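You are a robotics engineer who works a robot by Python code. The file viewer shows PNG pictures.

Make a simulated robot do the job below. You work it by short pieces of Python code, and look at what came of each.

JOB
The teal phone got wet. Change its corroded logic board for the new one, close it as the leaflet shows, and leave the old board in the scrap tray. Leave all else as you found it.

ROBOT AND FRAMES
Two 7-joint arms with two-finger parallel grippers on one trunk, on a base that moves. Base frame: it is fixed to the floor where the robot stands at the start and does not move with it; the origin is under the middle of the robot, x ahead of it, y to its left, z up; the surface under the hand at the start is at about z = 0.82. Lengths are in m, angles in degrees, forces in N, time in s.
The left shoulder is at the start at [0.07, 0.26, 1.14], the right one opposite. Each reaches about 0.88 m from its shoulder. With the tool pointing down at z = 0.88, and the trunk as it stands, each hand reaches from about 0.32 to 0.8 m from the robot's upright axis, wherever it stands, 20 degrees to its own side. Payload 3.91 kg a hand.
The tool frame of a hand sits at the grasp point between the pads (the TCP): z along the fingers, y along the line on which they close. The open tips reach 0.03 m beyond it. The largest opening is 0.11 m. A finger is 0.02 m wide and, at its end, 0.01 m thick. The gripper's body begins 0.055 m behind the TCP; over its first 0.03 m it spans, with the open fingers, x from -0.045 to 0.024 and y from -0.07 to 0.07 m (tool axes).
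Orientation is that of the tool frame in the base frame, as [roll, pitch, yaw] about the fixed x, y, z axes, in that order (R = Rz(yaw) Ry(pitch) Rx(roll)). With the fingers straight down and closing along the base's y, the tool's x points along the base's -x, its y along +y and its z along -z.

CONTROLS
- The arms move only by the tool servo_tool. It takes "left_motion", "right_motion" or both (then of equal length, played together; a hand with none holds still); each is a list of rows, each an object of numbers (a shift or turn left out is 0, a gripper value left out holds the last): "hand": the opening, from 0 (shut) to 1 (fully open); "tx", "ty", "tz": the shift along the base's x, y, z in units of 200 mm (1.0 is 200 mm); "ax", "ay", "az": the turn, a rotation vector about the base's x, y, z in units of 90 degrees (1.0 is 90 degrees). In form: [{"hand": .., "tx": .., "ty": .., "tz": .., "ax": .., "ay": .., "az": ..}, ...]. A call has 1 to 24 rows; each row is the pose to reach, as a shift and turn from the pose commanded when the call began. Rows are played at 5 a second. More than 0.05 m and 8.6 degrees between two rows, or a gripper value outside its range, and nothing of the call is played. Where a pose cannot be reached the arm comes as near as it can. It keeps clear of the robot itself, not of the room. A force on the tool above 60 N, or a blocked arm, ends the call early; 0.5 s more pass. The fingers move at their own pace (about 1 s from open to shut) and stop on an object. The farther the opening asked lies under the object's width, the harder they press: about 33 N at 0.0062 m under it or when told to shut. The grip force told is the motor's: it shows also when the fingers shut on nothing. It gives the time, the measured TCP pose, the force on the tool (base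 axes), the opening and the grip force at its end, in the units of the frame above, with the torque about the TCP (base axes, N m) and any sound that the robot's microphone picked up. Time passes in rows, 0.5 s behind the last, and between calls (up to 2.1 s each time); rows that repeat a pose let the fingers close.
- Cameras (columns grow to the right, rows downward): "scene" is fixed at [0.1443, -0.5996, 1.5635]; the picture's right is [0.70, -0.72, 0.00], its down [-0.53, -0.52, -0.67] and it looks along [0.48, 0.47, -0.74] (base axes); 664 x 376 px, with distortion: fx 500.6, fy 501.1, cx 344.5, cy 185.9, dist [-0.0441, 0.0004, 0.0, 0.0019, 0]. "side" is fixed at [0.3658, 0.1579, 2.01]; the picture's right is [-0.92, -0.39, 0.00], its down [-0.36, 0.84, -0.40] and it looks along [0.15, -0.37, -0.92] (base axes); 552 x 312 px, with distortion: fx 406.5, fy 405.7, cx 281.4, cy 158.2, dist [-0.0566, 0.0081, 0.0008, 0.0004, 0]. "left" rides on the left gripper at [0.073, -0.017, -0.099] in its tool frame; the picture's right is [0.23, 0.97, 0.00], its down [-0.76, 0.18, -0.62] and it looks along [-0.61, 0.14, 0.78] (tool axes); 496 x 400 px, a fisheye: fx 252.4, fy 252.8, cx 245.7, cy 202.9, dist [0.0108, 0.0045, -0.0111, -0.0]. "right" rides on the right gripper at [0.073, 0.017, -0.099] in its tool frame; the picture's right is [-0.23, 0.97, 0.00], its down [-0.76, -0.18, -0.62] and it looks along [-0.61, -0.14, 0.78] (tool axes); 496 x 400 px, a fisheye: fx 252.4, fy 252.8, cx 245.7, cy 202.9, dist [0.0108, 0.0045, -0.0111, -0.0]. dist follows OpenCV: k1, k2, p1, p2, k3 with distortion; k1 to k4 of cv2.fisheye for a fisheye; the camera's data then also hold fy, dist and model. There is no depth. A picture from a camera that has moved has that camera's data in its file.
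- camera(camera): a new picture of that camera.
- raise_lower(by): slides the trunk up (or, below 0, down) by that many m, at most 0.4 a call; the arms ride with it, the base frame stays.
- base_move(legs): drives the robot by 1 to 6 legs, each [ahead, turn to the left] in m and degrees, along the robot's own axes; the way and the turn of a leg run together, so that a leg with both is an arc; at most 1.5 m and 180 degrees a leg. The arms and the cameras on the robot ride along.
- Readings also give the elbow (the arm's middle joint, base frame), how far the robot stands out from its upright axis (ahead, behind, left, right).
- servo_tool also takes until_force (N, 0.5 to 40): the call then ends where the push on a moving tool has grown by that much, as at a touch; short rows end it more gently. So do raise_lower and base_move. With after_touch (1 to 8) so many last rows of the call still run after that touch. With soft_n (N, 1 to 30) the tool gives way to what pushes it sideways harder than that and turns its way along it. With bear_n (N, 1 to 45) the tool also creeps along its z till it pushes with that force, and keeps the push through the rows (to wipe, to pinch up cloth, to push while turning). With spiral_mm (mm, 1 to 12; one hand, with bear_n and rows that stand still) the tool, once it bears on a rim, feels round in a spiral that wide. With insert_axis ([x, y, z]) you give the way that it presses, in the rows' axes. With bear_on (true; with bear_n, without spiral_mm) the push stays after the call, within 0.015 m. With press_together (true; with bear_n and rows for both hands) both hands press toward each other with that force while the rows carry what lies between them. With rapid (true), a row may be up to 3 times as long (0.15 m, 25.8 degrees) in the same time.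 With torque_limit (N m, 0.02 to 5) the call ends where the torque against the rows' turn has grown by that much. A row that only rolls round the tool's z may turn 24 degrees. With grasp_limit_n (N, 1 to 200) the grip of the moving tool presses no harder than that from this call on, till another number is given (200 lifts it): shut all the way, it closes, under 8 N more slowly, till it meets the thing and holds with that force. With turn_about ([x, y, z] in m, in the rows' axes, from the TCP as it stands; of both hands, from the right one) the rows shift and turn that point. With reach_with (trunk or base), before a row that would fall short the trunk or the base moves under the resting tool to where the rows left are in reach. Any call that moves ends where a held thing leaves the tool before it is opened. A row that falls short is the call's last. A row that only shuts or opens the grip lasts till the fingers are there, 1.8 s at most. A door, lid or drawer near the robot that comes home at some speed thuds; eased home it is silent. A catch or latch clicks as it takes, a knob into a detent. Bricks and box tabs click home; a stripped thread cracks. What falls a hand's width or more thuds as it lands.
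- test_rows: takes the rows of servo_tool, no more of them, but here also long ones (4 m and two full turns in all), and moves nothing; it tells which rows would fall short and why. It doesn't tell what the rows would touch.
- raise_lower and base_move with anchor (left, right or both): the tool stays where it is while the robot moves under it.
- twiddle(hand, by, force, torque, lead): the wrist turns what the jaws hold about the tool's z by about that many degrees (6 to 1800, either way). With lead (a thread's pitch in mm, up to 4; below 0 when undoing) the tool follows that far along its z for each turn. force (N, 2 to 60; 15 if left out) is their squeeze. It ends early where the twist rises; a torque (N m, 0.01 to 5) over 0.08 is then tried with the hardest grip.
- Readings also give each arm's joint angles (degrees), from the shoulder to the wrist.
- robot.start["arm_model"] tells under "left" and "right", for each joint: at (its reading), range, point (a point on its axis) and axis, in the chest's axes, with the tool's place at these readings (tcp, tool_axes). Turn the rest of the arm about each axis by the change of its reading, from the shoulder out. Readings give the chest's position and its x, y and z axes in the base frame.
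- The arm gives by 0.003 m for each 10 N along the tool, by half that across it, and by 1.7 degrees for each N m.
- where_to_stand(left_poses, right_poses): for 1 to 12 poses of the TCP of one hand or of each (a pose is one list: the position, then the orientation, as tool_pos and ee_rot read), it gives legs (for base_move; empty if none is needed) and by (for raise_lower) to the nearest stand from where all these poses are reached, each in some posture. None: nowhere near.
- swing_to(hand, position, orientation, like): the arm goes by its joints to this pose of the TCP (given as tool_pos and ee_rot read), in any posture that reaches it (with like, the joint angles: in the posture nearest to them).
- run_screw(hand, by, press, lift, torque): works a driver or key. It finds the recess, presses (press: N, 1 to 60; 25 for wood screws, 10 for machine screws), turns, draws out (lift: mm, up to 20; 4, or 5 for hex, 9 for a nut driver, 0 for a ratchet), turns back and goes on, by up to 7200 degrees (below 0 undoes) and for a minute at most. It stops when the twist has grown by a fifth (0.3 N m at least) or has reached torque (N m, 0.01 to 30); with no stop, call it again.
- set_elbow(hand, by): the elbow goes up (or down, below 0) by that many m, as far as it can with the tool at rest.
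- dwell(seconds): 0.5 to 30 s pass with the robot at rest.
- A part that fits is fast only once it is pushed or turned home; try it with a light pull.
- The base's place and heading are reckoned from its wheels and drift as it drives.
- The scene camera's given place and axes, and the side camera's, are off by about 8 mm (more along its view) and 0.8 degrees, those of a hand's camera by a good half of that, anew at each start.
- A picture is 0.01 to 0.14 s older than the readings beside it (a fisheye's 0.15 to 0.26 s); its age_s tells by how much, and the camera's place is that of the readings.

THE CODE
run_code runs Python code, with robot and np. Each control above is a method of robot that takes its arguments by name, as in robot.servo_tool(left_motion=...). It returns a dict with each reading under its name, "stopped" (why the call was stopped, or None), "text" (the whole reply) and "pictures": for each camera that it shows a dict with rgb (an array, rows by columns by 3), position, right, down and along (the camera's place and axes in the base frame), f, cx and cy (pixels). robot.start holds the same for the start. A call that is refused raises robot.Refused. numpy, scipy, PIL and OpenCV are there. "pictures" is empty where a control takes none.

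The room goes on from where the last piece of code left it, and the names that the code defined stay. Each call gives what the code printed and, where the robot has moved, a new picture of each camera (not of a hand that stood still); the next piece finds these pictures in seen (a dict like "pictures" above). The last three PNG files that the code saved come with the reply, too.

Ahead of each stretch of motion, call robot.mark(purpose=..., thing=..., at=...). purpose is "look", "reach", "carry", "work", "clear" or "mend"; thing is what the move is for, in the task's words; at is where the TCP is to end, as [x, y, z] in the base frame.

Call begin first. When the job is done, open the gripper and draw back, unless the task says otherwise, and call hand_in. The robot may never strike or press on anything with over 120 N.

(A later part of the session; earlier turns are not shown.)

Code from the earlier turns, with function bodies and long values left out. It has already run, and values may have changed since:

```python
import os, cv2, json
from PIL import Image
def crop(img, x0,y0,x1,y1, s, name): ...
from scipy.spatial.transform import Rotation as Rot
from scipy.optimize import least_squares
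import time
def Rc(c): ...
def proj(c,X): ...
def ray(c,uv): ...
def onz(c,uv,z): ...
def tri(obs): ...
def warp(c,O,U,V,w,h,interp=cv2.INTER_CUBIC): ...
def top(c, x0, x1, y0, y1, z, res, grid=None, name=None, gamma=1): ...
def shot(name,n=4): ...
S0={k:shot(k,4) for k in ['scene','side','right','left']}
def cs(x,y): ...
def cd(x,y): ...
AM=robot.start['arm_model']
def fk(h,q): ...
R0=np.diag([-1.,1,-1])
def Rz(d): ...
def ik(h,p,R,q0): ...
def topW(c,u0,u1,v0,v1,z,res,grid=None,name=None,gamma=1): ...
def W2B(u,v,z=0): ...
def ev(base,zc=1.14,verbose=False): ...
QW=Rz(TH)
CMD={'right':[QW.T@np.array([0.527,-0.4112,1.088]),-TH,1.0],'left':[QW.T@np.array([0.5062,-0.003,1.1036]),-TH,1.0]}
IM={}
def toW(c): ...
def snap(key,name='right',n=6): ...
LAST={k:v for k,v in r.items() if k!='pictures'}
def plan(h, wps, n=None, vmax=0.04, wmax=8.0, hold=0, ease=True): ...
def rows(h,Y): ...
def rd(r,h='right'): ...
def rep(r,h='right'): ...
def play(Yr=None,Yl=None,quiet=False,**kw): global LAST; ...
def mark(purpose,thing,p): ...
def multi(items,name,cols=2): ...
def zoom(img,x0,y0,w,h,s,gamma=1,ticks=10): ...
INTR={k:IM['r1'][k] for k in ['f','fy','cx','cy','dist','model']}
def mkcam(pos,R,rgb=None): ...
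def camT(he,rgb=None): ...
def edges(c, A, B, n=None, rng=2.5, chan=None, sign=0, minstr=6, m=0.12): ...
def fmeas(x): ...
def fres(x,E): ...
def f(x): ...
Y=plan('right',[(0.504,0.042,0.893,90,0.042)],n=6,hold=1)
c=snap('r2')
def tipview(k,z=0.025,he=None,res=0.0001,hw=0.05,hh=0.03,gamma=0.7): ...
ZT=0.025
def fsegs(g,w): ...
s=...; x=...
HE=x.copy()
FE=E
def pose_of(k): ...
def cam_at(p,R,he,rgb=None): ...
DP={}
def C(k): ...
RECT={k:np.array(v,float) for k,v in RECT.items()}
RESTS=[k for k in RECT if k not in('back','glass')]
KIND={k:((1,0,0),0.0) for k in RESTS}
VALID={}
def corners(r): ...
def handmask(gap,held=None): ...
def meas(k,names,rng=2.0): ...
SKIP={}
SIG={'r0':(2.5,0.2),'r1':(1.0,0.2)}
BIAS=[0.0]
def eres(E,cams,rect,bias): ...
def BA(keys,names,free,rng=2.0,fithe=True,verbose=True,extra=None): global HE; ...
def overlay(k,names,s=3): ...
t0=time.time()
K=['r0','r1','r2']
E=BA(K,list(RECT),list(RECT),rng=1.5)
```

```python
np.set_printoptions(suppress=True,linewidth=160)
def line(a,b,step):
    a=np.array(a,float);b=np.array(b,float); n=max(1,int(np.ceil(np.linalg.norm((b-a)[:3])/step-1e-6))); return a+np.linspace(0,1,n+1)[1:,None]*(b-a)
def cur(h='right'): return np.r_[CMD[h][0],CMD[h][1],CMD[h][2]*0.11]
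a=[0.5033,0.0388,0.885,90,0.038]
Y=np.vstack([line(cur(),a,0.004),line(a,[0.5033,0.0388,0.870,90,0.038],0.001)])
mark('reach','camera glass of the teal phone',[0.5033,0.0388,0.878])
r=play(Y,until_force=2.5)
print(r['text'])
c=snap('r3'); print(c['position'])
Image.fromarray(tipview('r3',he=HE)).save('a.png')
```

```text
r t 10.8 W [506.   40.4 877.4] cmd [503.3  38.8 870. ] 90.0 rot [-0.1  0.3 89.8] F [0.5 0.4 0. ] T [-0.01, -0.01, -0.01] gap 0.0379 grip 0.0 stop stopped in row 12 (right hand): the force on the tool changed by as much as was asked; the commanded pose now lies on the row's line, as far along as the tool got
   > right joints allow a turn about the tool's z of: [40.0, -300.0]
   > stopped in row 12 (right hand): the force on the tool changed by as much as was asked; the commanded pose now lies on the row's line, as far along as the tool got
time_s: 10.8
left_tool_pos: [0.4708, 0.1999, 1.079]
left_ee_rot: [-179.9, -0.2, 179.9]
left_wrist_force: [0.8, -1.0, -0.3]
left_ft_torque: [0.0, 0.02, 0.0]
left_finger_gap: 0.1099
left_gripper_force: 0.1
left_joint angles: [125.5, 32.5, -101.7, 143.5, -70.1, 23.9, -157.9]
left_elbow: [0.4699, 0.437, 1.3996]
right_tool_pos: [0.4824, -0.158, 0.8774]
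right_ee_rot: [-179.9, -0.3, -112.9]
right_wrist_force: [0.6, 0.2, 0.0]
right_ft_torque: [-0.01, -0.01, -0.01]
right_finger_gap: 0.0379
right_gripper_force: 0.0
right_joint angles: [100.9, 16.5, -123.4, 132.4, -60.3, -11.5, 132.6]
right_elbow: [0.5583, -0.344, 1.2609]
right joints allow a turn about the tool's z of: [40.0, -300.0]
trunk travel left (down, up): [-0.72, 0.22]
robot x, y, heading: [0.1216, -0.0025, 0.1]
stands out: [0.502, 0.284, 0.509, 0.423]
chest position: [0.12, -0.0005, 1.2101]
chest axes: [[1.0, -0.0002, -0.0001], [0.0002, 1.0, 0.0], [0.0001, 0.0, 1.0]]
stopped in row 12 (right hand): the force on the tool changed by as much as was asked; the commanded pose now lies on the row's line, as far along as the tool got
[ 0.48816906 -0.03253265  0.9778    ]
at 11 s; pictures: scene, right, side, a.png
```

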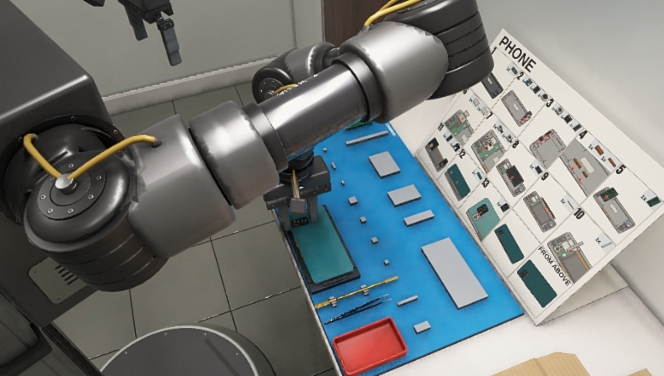

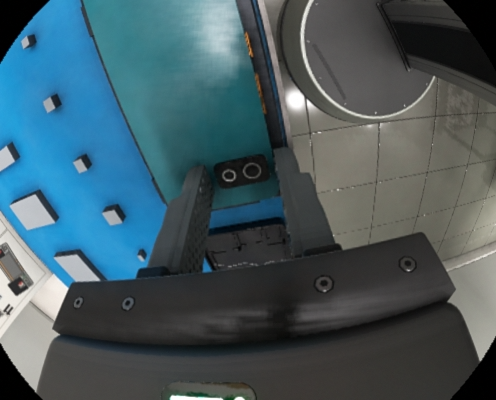

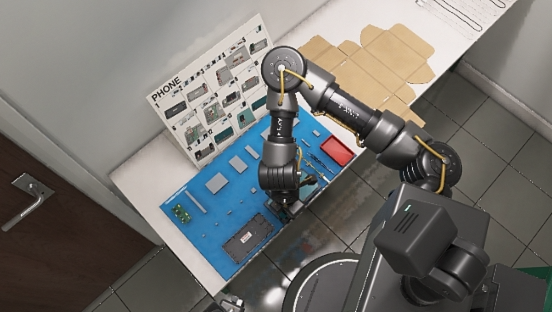

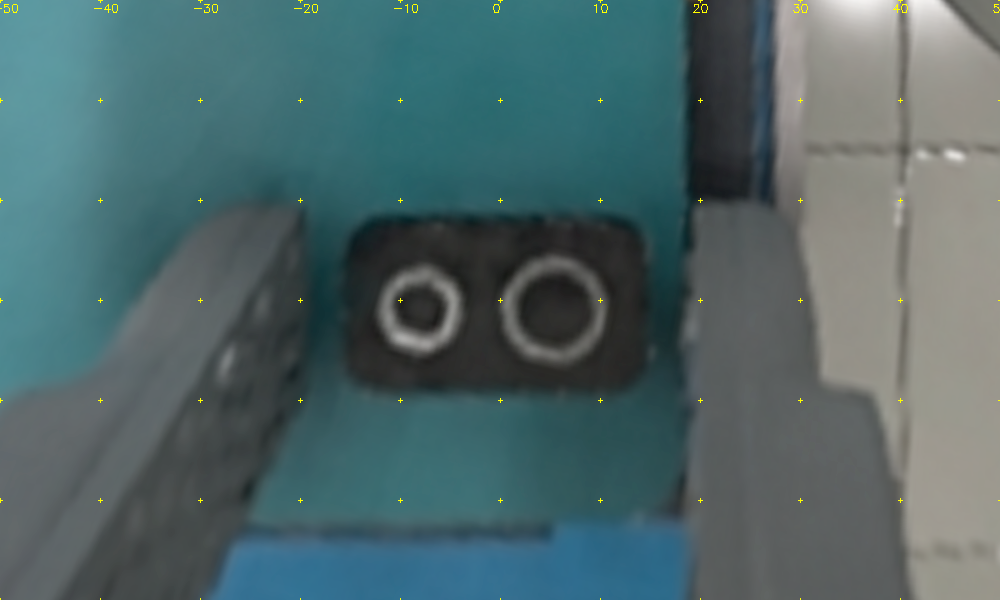

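```python
OFF=np.array([2.5,1.7,-0.8])/1000
def loc(k,names=None,sp=1.0,sr=0.2,spz=None,rngs=(3.5,1.5),verbose=True):
    names=names or LM
    for rng in rngs:
        E=meas(k,names,rng)
        if not E: print('no edges'); return
        p,yaw,g=IM[k]['cmd']; S=np.array([sp,sp,spz or sp,sr,sr,sr])
        def f(d):
            cams={k:cam_at(p+d[:3]/1000,Rot.from_rotvec(np.radians(d[3:])).as_matrix()@Rz(yaw)@R0,HE)}
            return np.r_[np.concatenate(eres(E,cams,RECT,BIAS[0]))/0.3,d/S]
        s=least_squares(f,DP.get(k,np.zeros(6)),loss='soft_l1'); DP[k]=s.x
    sd=np.sqrt(np.diag(np.linalg.inv(s.jac.T@s.jac)))
    pp,RR=pose_of(k); tip=pp+RR@np.array([0,0,ZT])
    if verbose: print(k,'d',s.x.round(2),'sd',sd.round(2),'n',len(s.fun)-6,'mad',(np.median(np.abs(s.fun[:-6]))*0.3).round(2),'tip',(tip*1000).round(2))
    return tip
LM=list(RECT)
CMD['right'][0][2]=0.8782; IM['r3']['cmd'][0][2]=0.8782
loc('r2'); loc('r3',spz=3)
```

```text
r2 d [-0.14  0.19 -0.23 -0.18  0.1  -0.14] sd [0.03 0.09 0.12 0.05 0.03 0.02] n 333 mad 0.07 tip [503.81  42.11 867.77]
r3 d [-0.22 -1.28  1.19 -0.01  0.41  0.01] sd [0.04 0.1  0.14 0.05 0.04 0.03] n 289 mad 0.16 tip [502.9   37.51 854.39]
at 11 s; pictures: none, as the robot has not moved
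```

```python
def fishproj(p):
    d=INTR['dist']; r=np.hypot(p[:,0],p[:,1])+1e-12; th=np.arctan2(r,p[:,2]); t2=th*th
    td=th*(1+t2*(d[0]+t2*(d[1]+t2*(d[2]+t2*d[3]))))/r
    return np.stack([INTR['f']*p[:,0]*td+INTR['cx'],INTR['fy']*p[:,1]*td+INTR['cy']],1)
CN=np.array([(1,1),(1,-1),(-1,-1),(-1,1)])/2
EXTRA=[]
def BA(keys,names,free,rng=2.0,fithe=True,verbose=True,show=None):
    global HE
    E=sum([meas(k,names,rng) for k in keys],[])
    ki=np.concatenate([np.full(len(e[3]),keys.index(e[0])) for e in E]); ni=np.concatenate([np.full(len(e[3]),names.index(e[1])) for e in E])
    ab=np.concatenate([CN[e[2]]+e[3][:,None]*(CN[(e[2]+1)%4]-CN[e[2]]) for e in E]); UV=np.concatenate([e[4] for e in E]); NN=np.concatenate([e[5] for e in E])
    isr=np.array([n in RESTS for n in names])[ni]
    w=np.concatenate([np.full(len(e[3]),1/0.35*min(1,np.sqrt(8/len(e[3])))*WT.get(e[1],1)) for e in E])
    fr=[n for n in free if n in RESTS]; fo=[n for n in free if n not in RESTS]
    x0=np.r_[HE,BIAS[0],RECT['s4'][4],RECT['s4'][5],np.concatenate([DP.get(k,np.zeros(6)) for k in keys]),*[RECT[n][:4] for n in fr],*[RECT[n] for n in fo]]
    P0=np.array([IM[k]['cmd'][0] for k in keys]); RR0=np.array([Rz(IM[k]['cmd'][1])@R0 for k in keys]); nk=len(keys)
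    SG=np.array([sig(k) for k in keys])
    def unpack(x):
        he=x[:7] if fithe else HE; dp=x[10:10+6*nk].reshape(nk,6); i=10+6*nk; rect=dict(RECT)
        for n in fr: rect[n]=np.r_[x[i:i+4],x[8],x[9]]; i+=4
        for n in fo: rect[n]=x[i:i+6]; i+=6
        return he,dp,rect
    def er(x):
        he,dp,rect=unpack(x); c=camT(he)
        Rt=Rot.from_rotvec(np.radians(dp[:,3:])).as_matrix()@RR0; pt=P0+dp[:,:3]/1000
        pc=pt+Rt@c['position']; Rcam=Rc(c)@Rt.transpose(0,2,1)
        A=np.array([rect[n] for n in names])[ni]; an=np.radians(A[:,5]); a=ab[:,0]*A[:,2]; b=ab[:,1]*A[:,3]
        X=np.stack([A[:,0]+a*np.cos(an)-b*np.sin(an),A[:,1]+a*np.sin(an)+b*np.cos(an),A[:,4]],1)/1000
        uv=fishproj(np.einsum('nij,nj->ni',Rcam[ki],X-pc[ki]))
        return ((uv-UV)*NN).sum(1)-isr*(x[7] if fr else BIAS[0]),he,dp,rect,pt+Rt@np.array([0,0,ZT])
    def f(x):
        e,he,dp,rect,tips=er(x); e=e*w
        r=[np.sign(e)*np.sqrt(2*(np.sqrt(1+4*e*e)-1))/2]
        if fithe: r+=[np.concatenate(fres(he,FE))/0.5,he[:3]/4,he[3:6]/0.45]
        r+=[(dp/SG).ravel(),(x-x0)/20,[x[7]/0.3]]
        tp=dict(zip(keys,tips*1000))
        for g in EXTRA:
            try: r.append(np.atleast_1d(g(rect,tp)))
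            except KeyError: pass
        return np.concatenate(r)
    s=least_squares(f,x0,max_nfev=12,x_scale='jac'); e,he,dp,rect,tips=er(s.x)
    HE=np.array(he); DP.update({k:d.copy() for k,d in zip(keys,dp)}); RECT.update({n:np.array(v) for n,v in rect.items()})
    if fr: BIAS[0]=s.x[7]
    if verbose:
        print('HE',HE.round(2),'bias',round(BIAS[0],2))
        for i,k in enumerate(keys): print(k,DP[k].round(2),(ki==i).sum(),'mad',np.median(np.abs(e[ki==i])).round(2),'tip',(tips[i]*1000).round(1))
        for n in (free if show is None else show): print(n,RECT[n].round(2))
WT={'glass':0.6,'back':0.7}
SIGS={'r0':[2.5]*3+[0.2]*3,'r1':[2.5]*3+[0.8]*3,'r3':[0.3,0.3,0.8,0.1,0.1,0.1]}
def sig(k): return SIGS.get(k,[0.3]*3+[0.1]*3)
EXTRA.append(lambda rect,tp:(rect['back'][4]-tp['r3'][2])/0.3)
t0=time.time(); K=['r0','r1','r2','r3']
BA(K,list(RECT),list(RECT),rng=2.5,verbose=False); BA(K,list(RECT),list(RECT),rng=1.5)
print(time.time()-t0)
```

```text
HE [-2.23  2.44  1.74  0.02  0.43  0.34 19.17] bias 0.12
r0 [-0.09  1.74  0.4   0.03 -0.07  0.06] 367 mad 0.1 tip [ 644.8 -174.2 1063.4]
r1 [ 0.31 -0.76  1.2   0.04  0.31  0.55] 391 mad 0.09 tip [535.2  -0.8 956.2]
r2 [ 0.05  0.4  -0.06 -0.05  0.01 -0.01] 331 mad 0.07 tip [504.   42.4 867.9]
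r3 [-0.05 -0.41  0.25 -0.05  0.06 -0.02] 290 mad 0.06 tip [503.2  38.4 853.4]
R_cover [ 713.86 -148.85   55.86  128.34  838.72    0.01]
R_low [714.01 -23.46  56.02  15.77 838.72   0.01]
R_up [714.21  36.5   56.07  33.94 838.72   0.01]
R_batt [714.63 126.73  44.25  60.22 838.72   0.01]
R_flex [713.17 211.93  93.43   7.92 838.72   0.01]
s4 [617.2   61.72  13.87  13.91 838.72   0.01]
s3 [617.04  11.64   8.88   9.76 838.72   0.01]
s2 [616.85 -38.37   8.81   8.69 838.72   0.01]
s1 [616.89 -88.53   6.79   6.61 838.72   0.01]
R_brk [ 616.45 -168.52   35.      4.39  838.72    0.01]
R_glass [ 616.52 -218.68   23.47   11.66  838.72    0.01]
t3 [617.25 161.75   4.3   15.69 838.72   0.01]
back [520.81 -13.41  72.01 152.2  853.45   0.06]
glass [503.79  39.19  30.48  18.17 852.61   0.13]
7.652841567993164
at 11 s; pictures: none, as the robot has not moved
```

```python
y=cur(); y[0]=0.5035; y[4]=0
mark('reach','camera glass of the teal phone',y)
r=play(np.array([y]*5),grasp_limit_n=12)
c=snap('glass_A'); IM['glass_A']['held']=(-0.01,0.01,-0.016,0.016); LM=RESTS+['back']; loc('glass_A')
Image.fromarray(tipview('glass_A',he=HE)).save('a.png')
```

```text
r t 12.8 W [506.2  40.6 877.5] cmd [503.5  38.8 878.2] 90.0 rot [-0.   0.3 89.8] F [-0.3  0.8  1. ] T [-0.02, 0.02, 0.01] gap 0.0306 grip 9.6 stop None
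   > left_mean force: [-0.2, -0.19, 0.03]
   > right_mean force: [-0.19, -0.03, 0.28]
   > right joints allow a turn about the tool's z of: [40.0, -300.0]
glass_A d [ 0.15 -0.18  0.4  -0.03  0.21  0.03] sd [0.05 0.12 0.12 0.05 0.03 0.03] n 230 mad 0.08 tip [503.56  38.61 853.6 ]
at 13 s; pictures: scene, right, side, a.png
```

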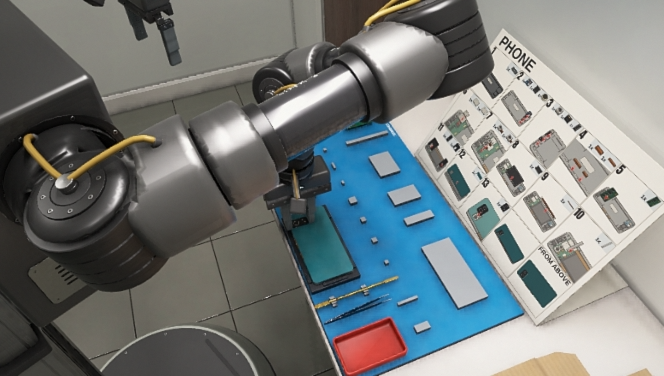

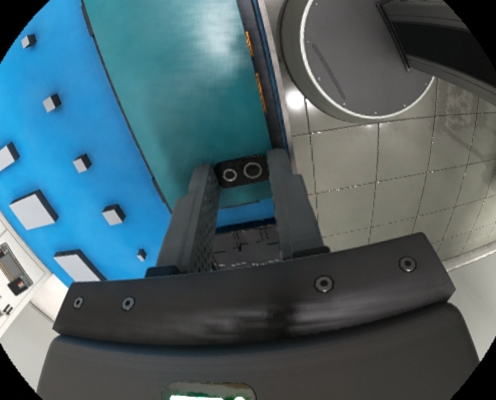

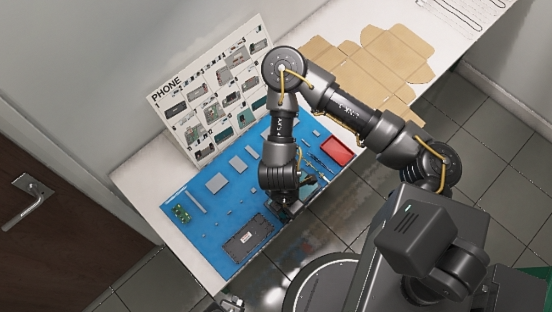

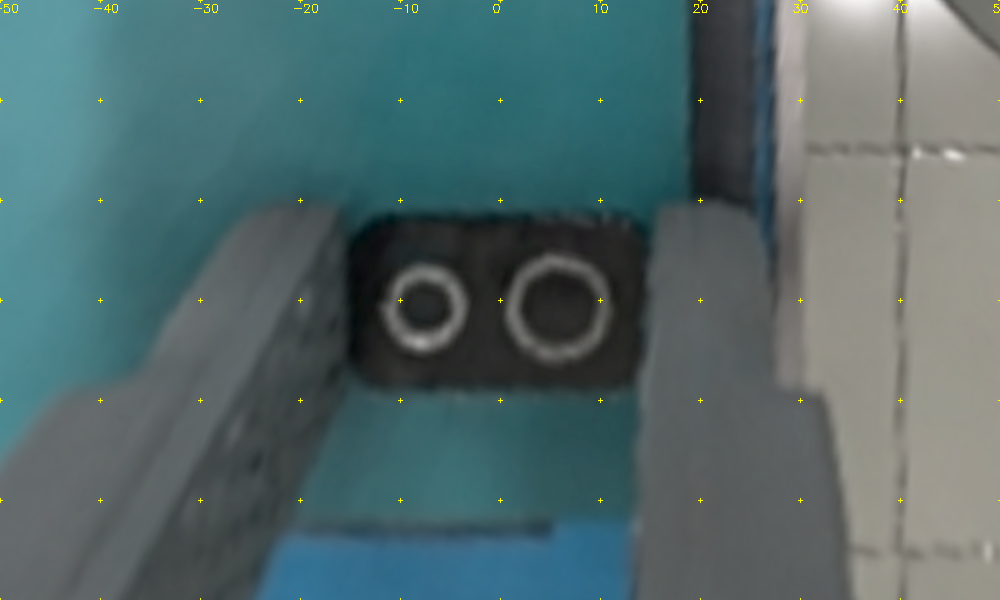

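```python
GA={'glass':cur()}
a=cur(); b=a.copy(); b[2]+=0.005; d=b.copy(); d[2]+=0.012
mark('work','camera glass of the teal phone',d)
r=play(np.vstack([line(a,b,0.001),line(b,d,0.004),[d]]),until_force=15)
c=snap('glass_up'); IM['glass_up']['held']=(-0.01,0.01,-0.016,0.016); loc('glass_up')
Image.fromarray(tipview('glass_up',he=HE)).save('a.png')
```

```text
r t 14.2 W [506.3  40.6 879.2] cmd [503.5  38.8 895.2] 90.0 rot [-0.   0.2 89.8] F [-0.2  0.3 -0.1] T [-0.02, -0.04, 0.02] gap 0.0201 grip 0.1 stop stopped in row 5 (right hand): the held thing left the tool; the commanded pose is now the measured one
   > right joints allow a turn about the tool's z of: [40.0, -300.0]
   > stopped in row 5 (right hand): the held thing left the tool; the commanded pose is now the measured one
glass_up d [ 0.32 -2.02  2.49 -0.1  -0.1  -0.1 ] sd [0.19 0.44 0.58 0.19 0.23 0.09] n 39 mad 0.09 tip [503.87  36.73 872.69]
at 15 s; pictures: scene, right, side, a.png
```

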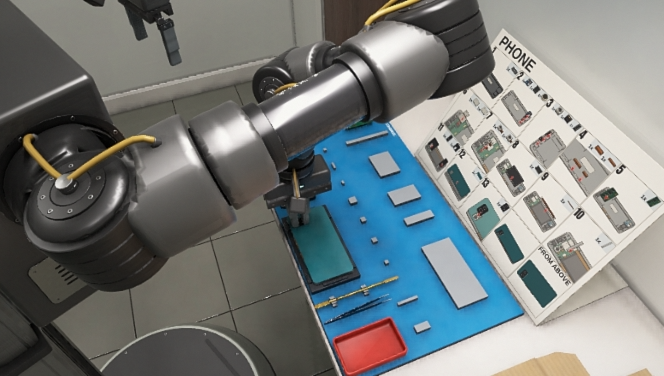

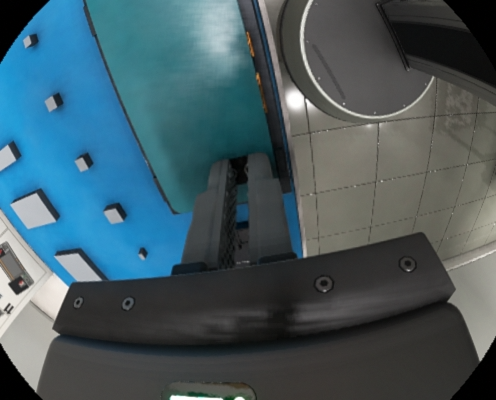

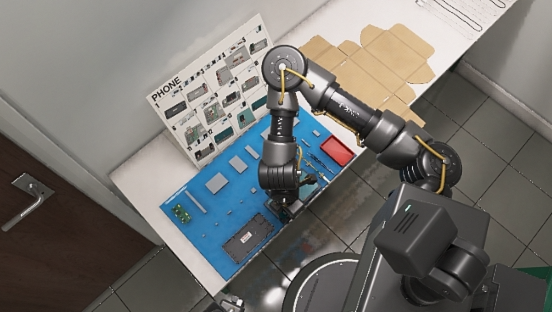

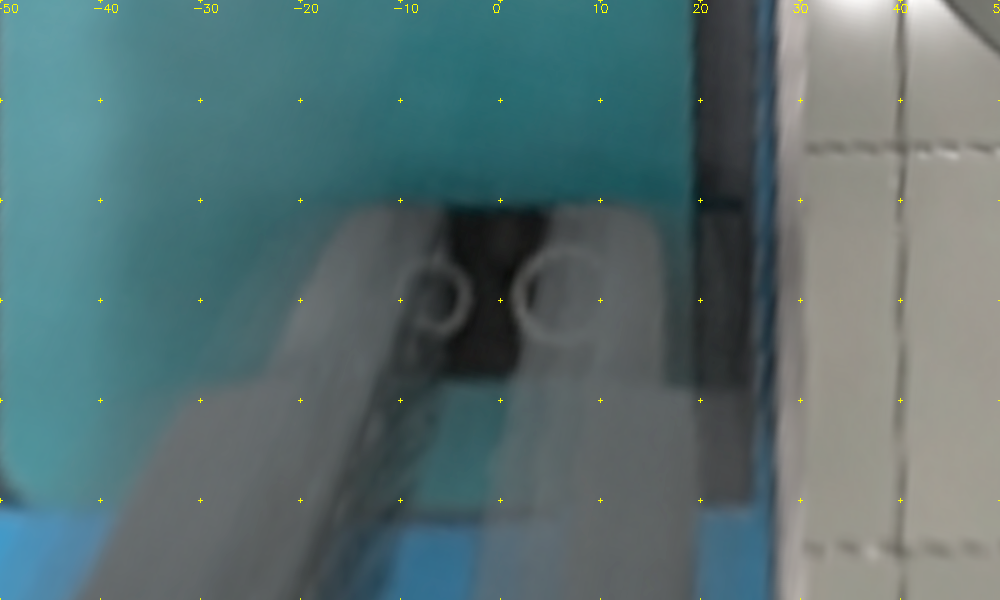

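```python
CMD['right'][0]=np.array([0.5035,0.0388,0.8799])
rr=robot.camera(camera='right'); print(rr['text']); 
LAST=dict(LAST); LAST['right_finger_gap']=0.0
c=snap('g2'); IM['g2']['held']=(-0.012,0.012,-0.016,0.016); loc('g2')
multi([tipview('g2',he=HE),zoom(snap('tmp','scene',3)['rgb'],275,190,60,45,13,0.7)],'a.png',1)
```

```text
taken
g2 d [ 0.34 -0.73  0.22 -0.    0.12  0.09] sd [0.04 0.13 0.12 0.05 0.04 0.03] n 224 mad 0.05 tip [503.78  38.06 855.12]
at 15 s; pictures: a.png
```

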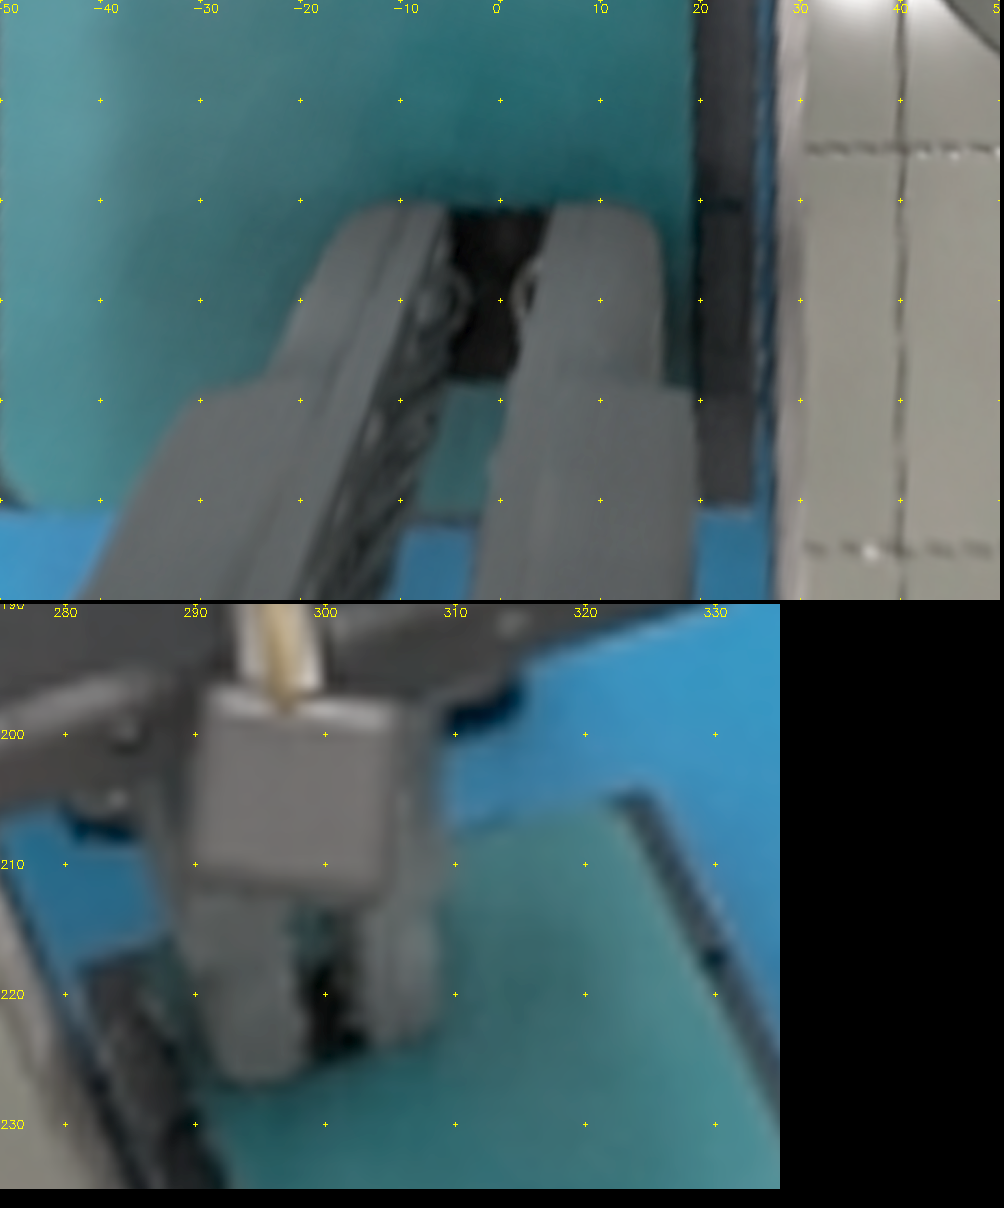

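```python
CMD['right'][2]=0.01/0.11
up=[0.5034,0.0392,0.8806,90,0.036]; dn=[0.5034,0.0392,0.8774,90,0.036]
mark('mend','camera glass of the teal phone',dn)
mid=list(dn); mid[2]=0.8785
r=play(np.array([up]*4+[mid]+[dn]*2))
y=cur(); y[4]=0
r=play(np.array([y]*6),grasp_limit_n=28)
c=snap('glass_A'); IM['glass_A']['held']=(-0.01,0.01,-0.016,0.016); loc('glass_A')
Image.fromarray(tipview('glass_A',he=HE)).save('a.png')
```

```text
r t 16.8 W [506.7  41.3 877.7] cmd [503.4  39.2 877.4] 90.0 rot [-0.   0.3 89.8] F [-0.4  0.4 -0.3] T [0.01, 0.01, 0.04] gap 0.0357 grip 0.0 stop None
   > right joints allow a turn about the tool's z of: [40.0, -300.0]
r t 18.6 W [506.6  40.8 877.7] cmd [503.4  39.2 877.4] 90.0 rot [-0.   0.3 89.8] F [ 0.8  0.1 -0.3] T [-0.02, -0.01, -0.01] gap 0.0297 grip 26.1 stop None
   > left_mean force: [-0.16, 0.07, 0.14]
   > right_mean force: [-0.06, -0.04, 0.53]
   > right joints allow a turn about the tool's z of: [40.0, -300.0]
glass_A d [ 0.28 -0.83  1.38 -0.03  0.27  0.04] sd [0.04 0.12 0.12 0.05 0.03 0.03] n 231 mad 0.06 tip [503.56  38.36 853.78]
at 19 s; pictures: scene, right, side, a.png
```

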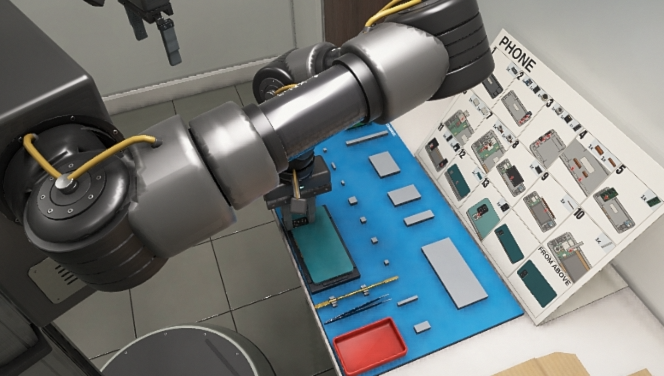

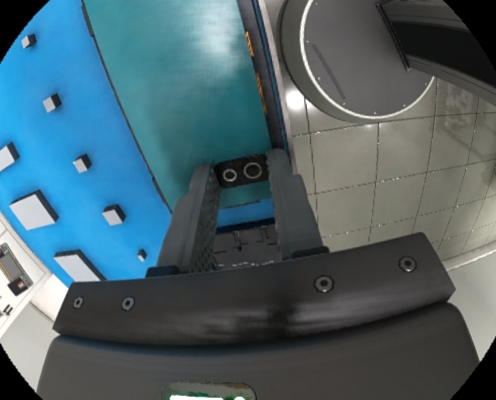

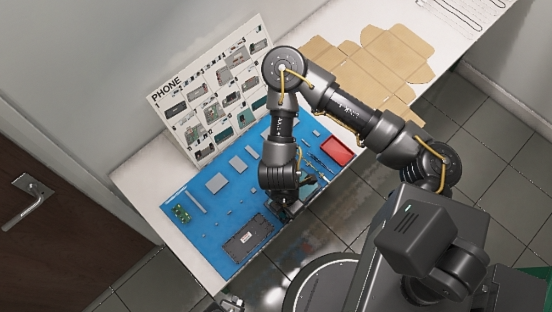

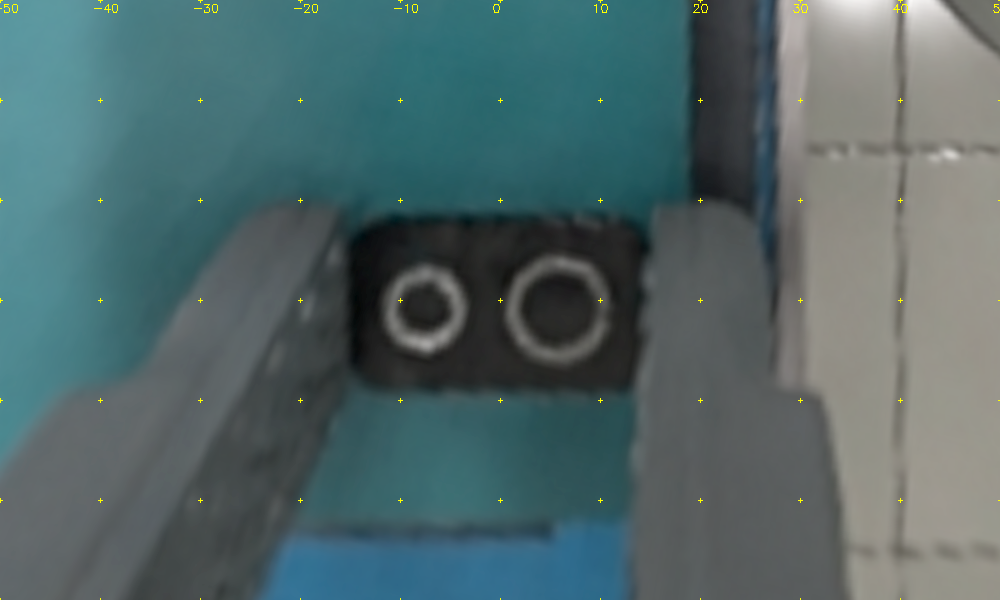

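```python
y=cur(); y[4]=0.035; y2=y.copy(); y2[2]-=0.0015
r=play(np.array([y,y,y2,y2,y2,y2]))
c=snap('g3'); IM['g3']['held']=(-0.01,0.01,-0.016,0.016); loc('g3',spz=3)
```

```text
r t 20.2 W [506.8  40.9 877.6] cmd [503.4  39.2 875.9] 90.0 rot [-0.   0.2 89.8] F [-0.4 -0.2  2.9] T [-0.01, 0.0, 0.02] gap 0.0348 grip 0.0 stop None
   > left_mean force: [0.14, 0.11, -0.3]
   > right_mean force: [-0.5, -0.58, 2.69]
   > right joints allow a turn about the tool's z of: [40.0, -300.0]
g3 d [ 0.35 -0.68  2.78 -0.03  0.22  0.04] sd [0.04 0.12 0.12 0.05 0.03 0.03] n 235 mad 0.06 tip [503.66  38.51 853.68]
at 20 s; pictures: scene, right, side
```

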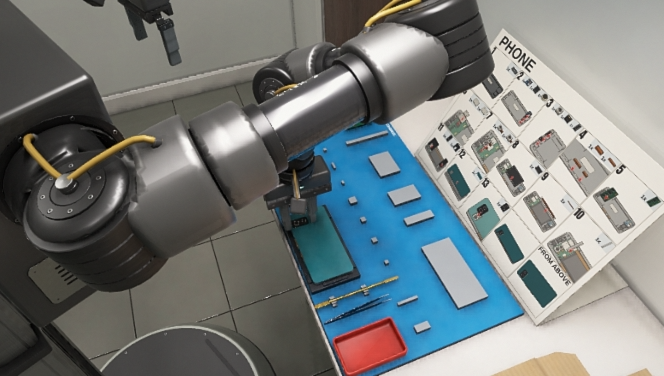

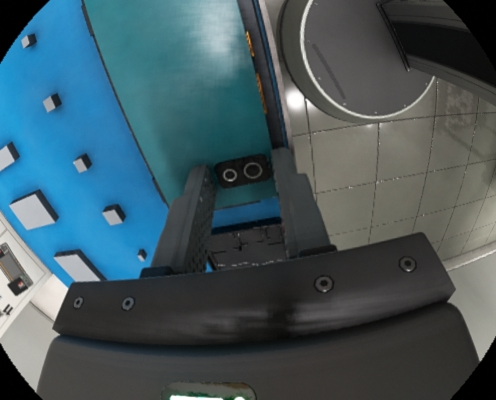

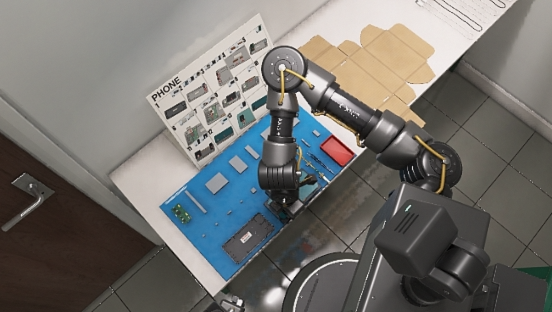

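```python
y=cur(); y[4]=0
mark('work','camera glass of the teal phone',[y[0],y[1],0.895])
r=play(np.array([y]*5),grasp_limit_n=30)
c=snap('glass_A'); IM['glass_A']['held']=(-0.01,0.01,-0.016,0.016); loc('glass_A',spz=3)
GA={'glass':cur()}
a=cur(); b=a.copy(); b[2]+=0.004
r=play(np.vstack([line(a,b,0.001),[b,b]]))
```

```text
r t 21.6 W [506.7  41.  877.6] cmd [503.4  39.2 875.9] 90.0 rot [-0.   0.2 89.8] F [-0.3  0.7  3.4] T [0.04, -0.02, -0.03] gap 0.0298 grip 33.4 stop None
   > left_mean force: [-0.04, -0.03, 0.1]
   > right_mean force: [-0.32, -0.43, 3.23]
   > right joints allow a turn about the tool's z of: [40.0, -300.0]
glass_A d [ 0.33 -0.55  2.76 -0.01  0.2   0.05] sd [0.04 0.12 0.12 0.05 0.03 0.03] n 231 mad 0.07 tip [503.64  38.64 853.66]
r t 22.9 W [506.4  40.9 880. ] cmd [503.4  39.2 879.9] 90.0 rot [-0.   0.2 89.8] F [-0.7  0.  -1.3] T [0.02, 0.0, -0.03] gap 0.0298 grip 33.2 stop None
   > left_mean force: [-0.1, -0.01, 0.3]
   > right_mean force: [0.07, -0.18, -1.0]
   > right joints allow a turn about the tool's z of: [40.0, -300.0]
at 23 s; pictures: scene, right, side
```

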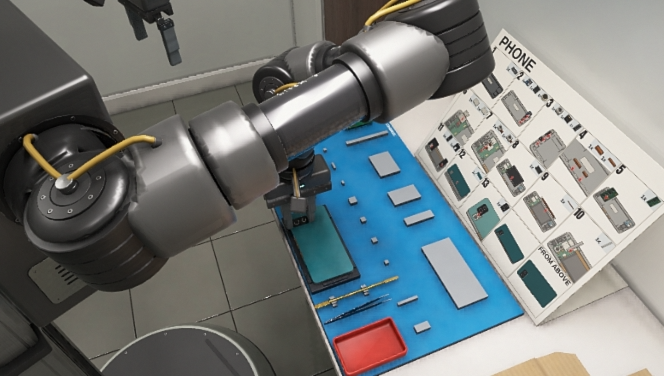

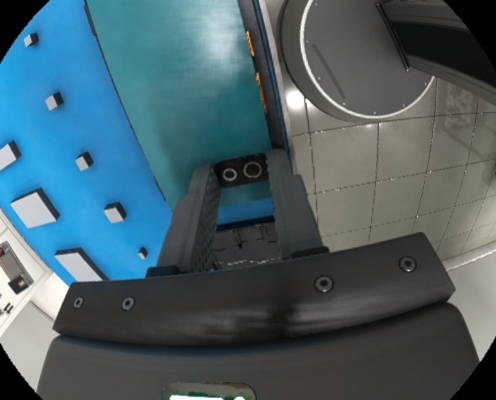

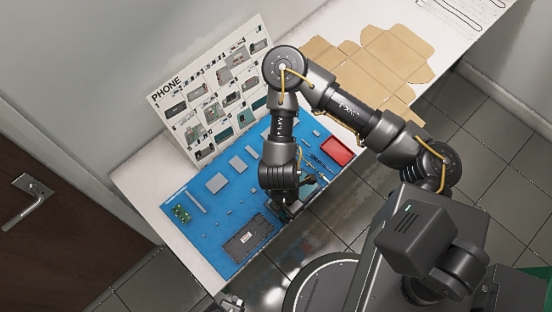

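```python
c=snap('g4'); IM['g4']['held']=(-0.01,0.01,-0.016,0.016); loc('g4',RESTS,spz=3); loc('glass_A',RESTS,spz=3)
multi([tipview(k,he=HE,hw=0.06,hh=0.1,res=0.00016) for k in ['glass_A','g4']],'a.png',2)
```

```text
g4 d [ 0.59 -0.57  0.75 -0.03  0.15  0.1 ] sd [0.14 0.15 0.23 0.06 0.05 0.04] n 181 mad 0.04 tip [503.93  38.61 855.65]
glass_A d [ 0.3  -0.57  2.44 -0.02  0.11  0.06] sd [0.14 0.15 0.23 0.06 0.05 0.04] n 177 mad 0.04 tip [503.66  38.62 853.34]
at 23 s; pictures: a.png
```

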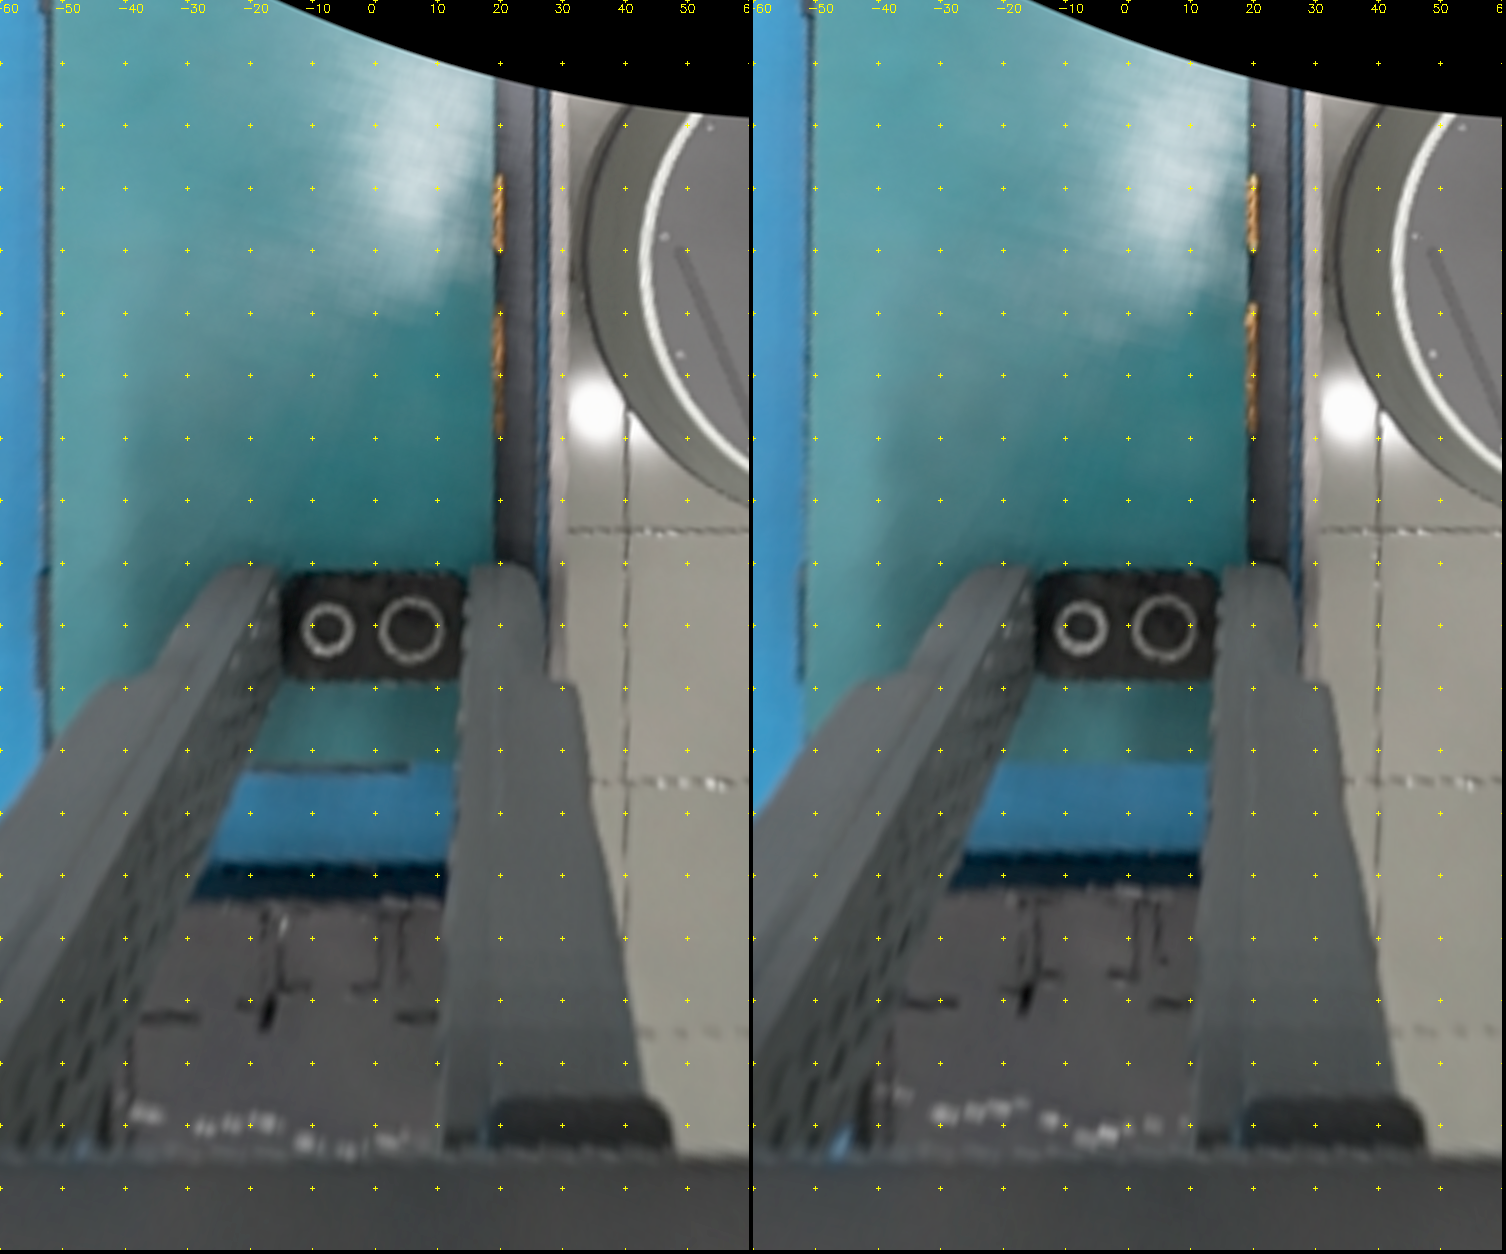

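```python
def Rdir(az,el,up=True):
    a,e=np.radians([az,el]); z=np.array([np.cos(e)*np.cos(a),np.cos(e)*np.sin(a),-np.sin(e)]); x=np.array([np.sin(e)*np.cos(a),np.sin(e)*np.sin(a),np.cos(e)])
    if not up: x=-x
    return np.stack([x,np.cross(z,x),z],1)
CH=np.array([0.12,-0.0005,1.2101])
rng_=np.random.default_rng(0)
def ikall(h,pW,RW,n=14):
    p=QW@pW-CH; R=QW@RW; rg=np.array(AM[h]['range']); out=[]
    for i in range(n):
        q0=np.array(LAST[h+'_joint angles']) if i==0 else rng_.uniform(rg[:,0],rg[:,1])
        q,e,mg=ik(h,p,R,q0)
        if e<1 and not any(np.abs(q-o[0]).max()<25 for o in out): out.append((q,mg,QW.T@(fk(h,q)[2][3]+CH)))
    return out
for az in (-10,-25,-45):
  for up in (True,False):
    R=Rdir(az,25,up); p=np.array([0.505,-0.015,0.863])-R[:,2]*ZT
    print(az,up)
    for q,mg,el in ikall('left',p,R): print('   ',q.round(),round(mg),el.round(2))
```

```text
-10 True
    [  57.  -18. -110.  106.  -46.  -99.  -41.] 5 [0.4  0.29 1.01]
    [ -6. -17. -77. 105.  60. -36. 145.] 6 [0.1  0.17 0.86]
-10 False
    [ -3. -16. -80. 105.  64. -38. -33.] 7 [0.11 0.19 0.85]
    [  60.  -18. -113.  107.  -37.  -99.  134.] 5 [0.41 0.3  1.02]
-25 True
    [  43.   -8. -119.  109.   73.  -64. -169.] 3 [0.33 0.33 0.93]
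    [ -7. -11. -65. 112.  31. -47. 153.] 12 [0.08 0.21 0.85]
-25 False
    [ 15.  -4. -89. 111.  51. -53. -10.] 19 [0.19 0.3  0.85]
    [  68.  -23. -147.  108.   84.  -79.   43.] 0 [0.42 0.28 1.06]
-45 True
    [  48.    6. -103.  113.   10.  -50. -131.] 29 [0.33 0.43 0.95]
    [  27.    6.  -78.  114.   -6.  -49. -147.] 25 [0.23 0.39 0.87]
-45 False
    [ 27.   6. -78. 114.  -6. -49.  33.] 29 [0.23 0.39 0.87]
at 23 s; pictures: none, as the robot has not moved
```

```python
def planeview(c,O,U,V,a0,a1,b0,b1,res=0.0004,gamma=0.6):
    O,U,V=map(np.array,(O,U,V)); w=int((a1-a0)/res);h=int((b1-b0)/res)
    im=warp(c,O+a0*U+b0*V,U*res,V*res,w,h); im=np.ascontiguousarray((255*(im/255.)**gamma).astype(np.uint8))
    for a in np.arange(np.ceil(a0/0.05)*0.05,a1,0.05):
        cv2.putText(im,'%d'%round(a*1000),(int((a-a0)/res)-8,12),0,0.4,(255,255,0),1)
        for b in np.arange(np.ceil(b0/0.05)*0.05,b1,0.05): cv2.drawMarker(im,(int((a-a0)/res),int((b-b0)/res)),(255,255,0),cv2.MARKER_CROSS,7,1)
    for b in np.arange(np.ceil(b0/0.05)*0.05,b1,0.05): cv2.putText(im,'%d'%round(b*1000),(0,int((b-b0)/res)+4),0,0.4,(255,255,0),1)
    return im
a=planeview(S0['scene'],[0.3867,-0.003,1.033],[-1,0,0],[0,0,-1],-0.15,0.15,-0.3,0.1)
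b=planeview(S0['side'],[0.4093,-0.41,1.018],[-1,0,0],[0,0,-1],-0.15,0.15,-0.3,0.1)
multi([a,b],'a.png')
multi([zoom(S0['scene']['rgb'],90,0,140,175,5,0.6,0),zoom(IM['sc1']['rgb'],250,50,140,175,5,0.6,0)],'b.png')
c=camT(HE); print(onz(c,[(72,282),(423,232),(53,329),(455,290),(243,266)],-0.055)*1000)
```

```text
[[  16.60340062  -61.5337945   -55.        ]
 [  16.35499436   58.61479784  -55.        ]
 [ -35.73503779 -138.45694849  -55.        ]
 [ -34.73823433   94.97502212  -55.        ]
 [  17.42367995    5.80022326  -55.        ]]
at 23 s; pictures: a.png, b.png
```

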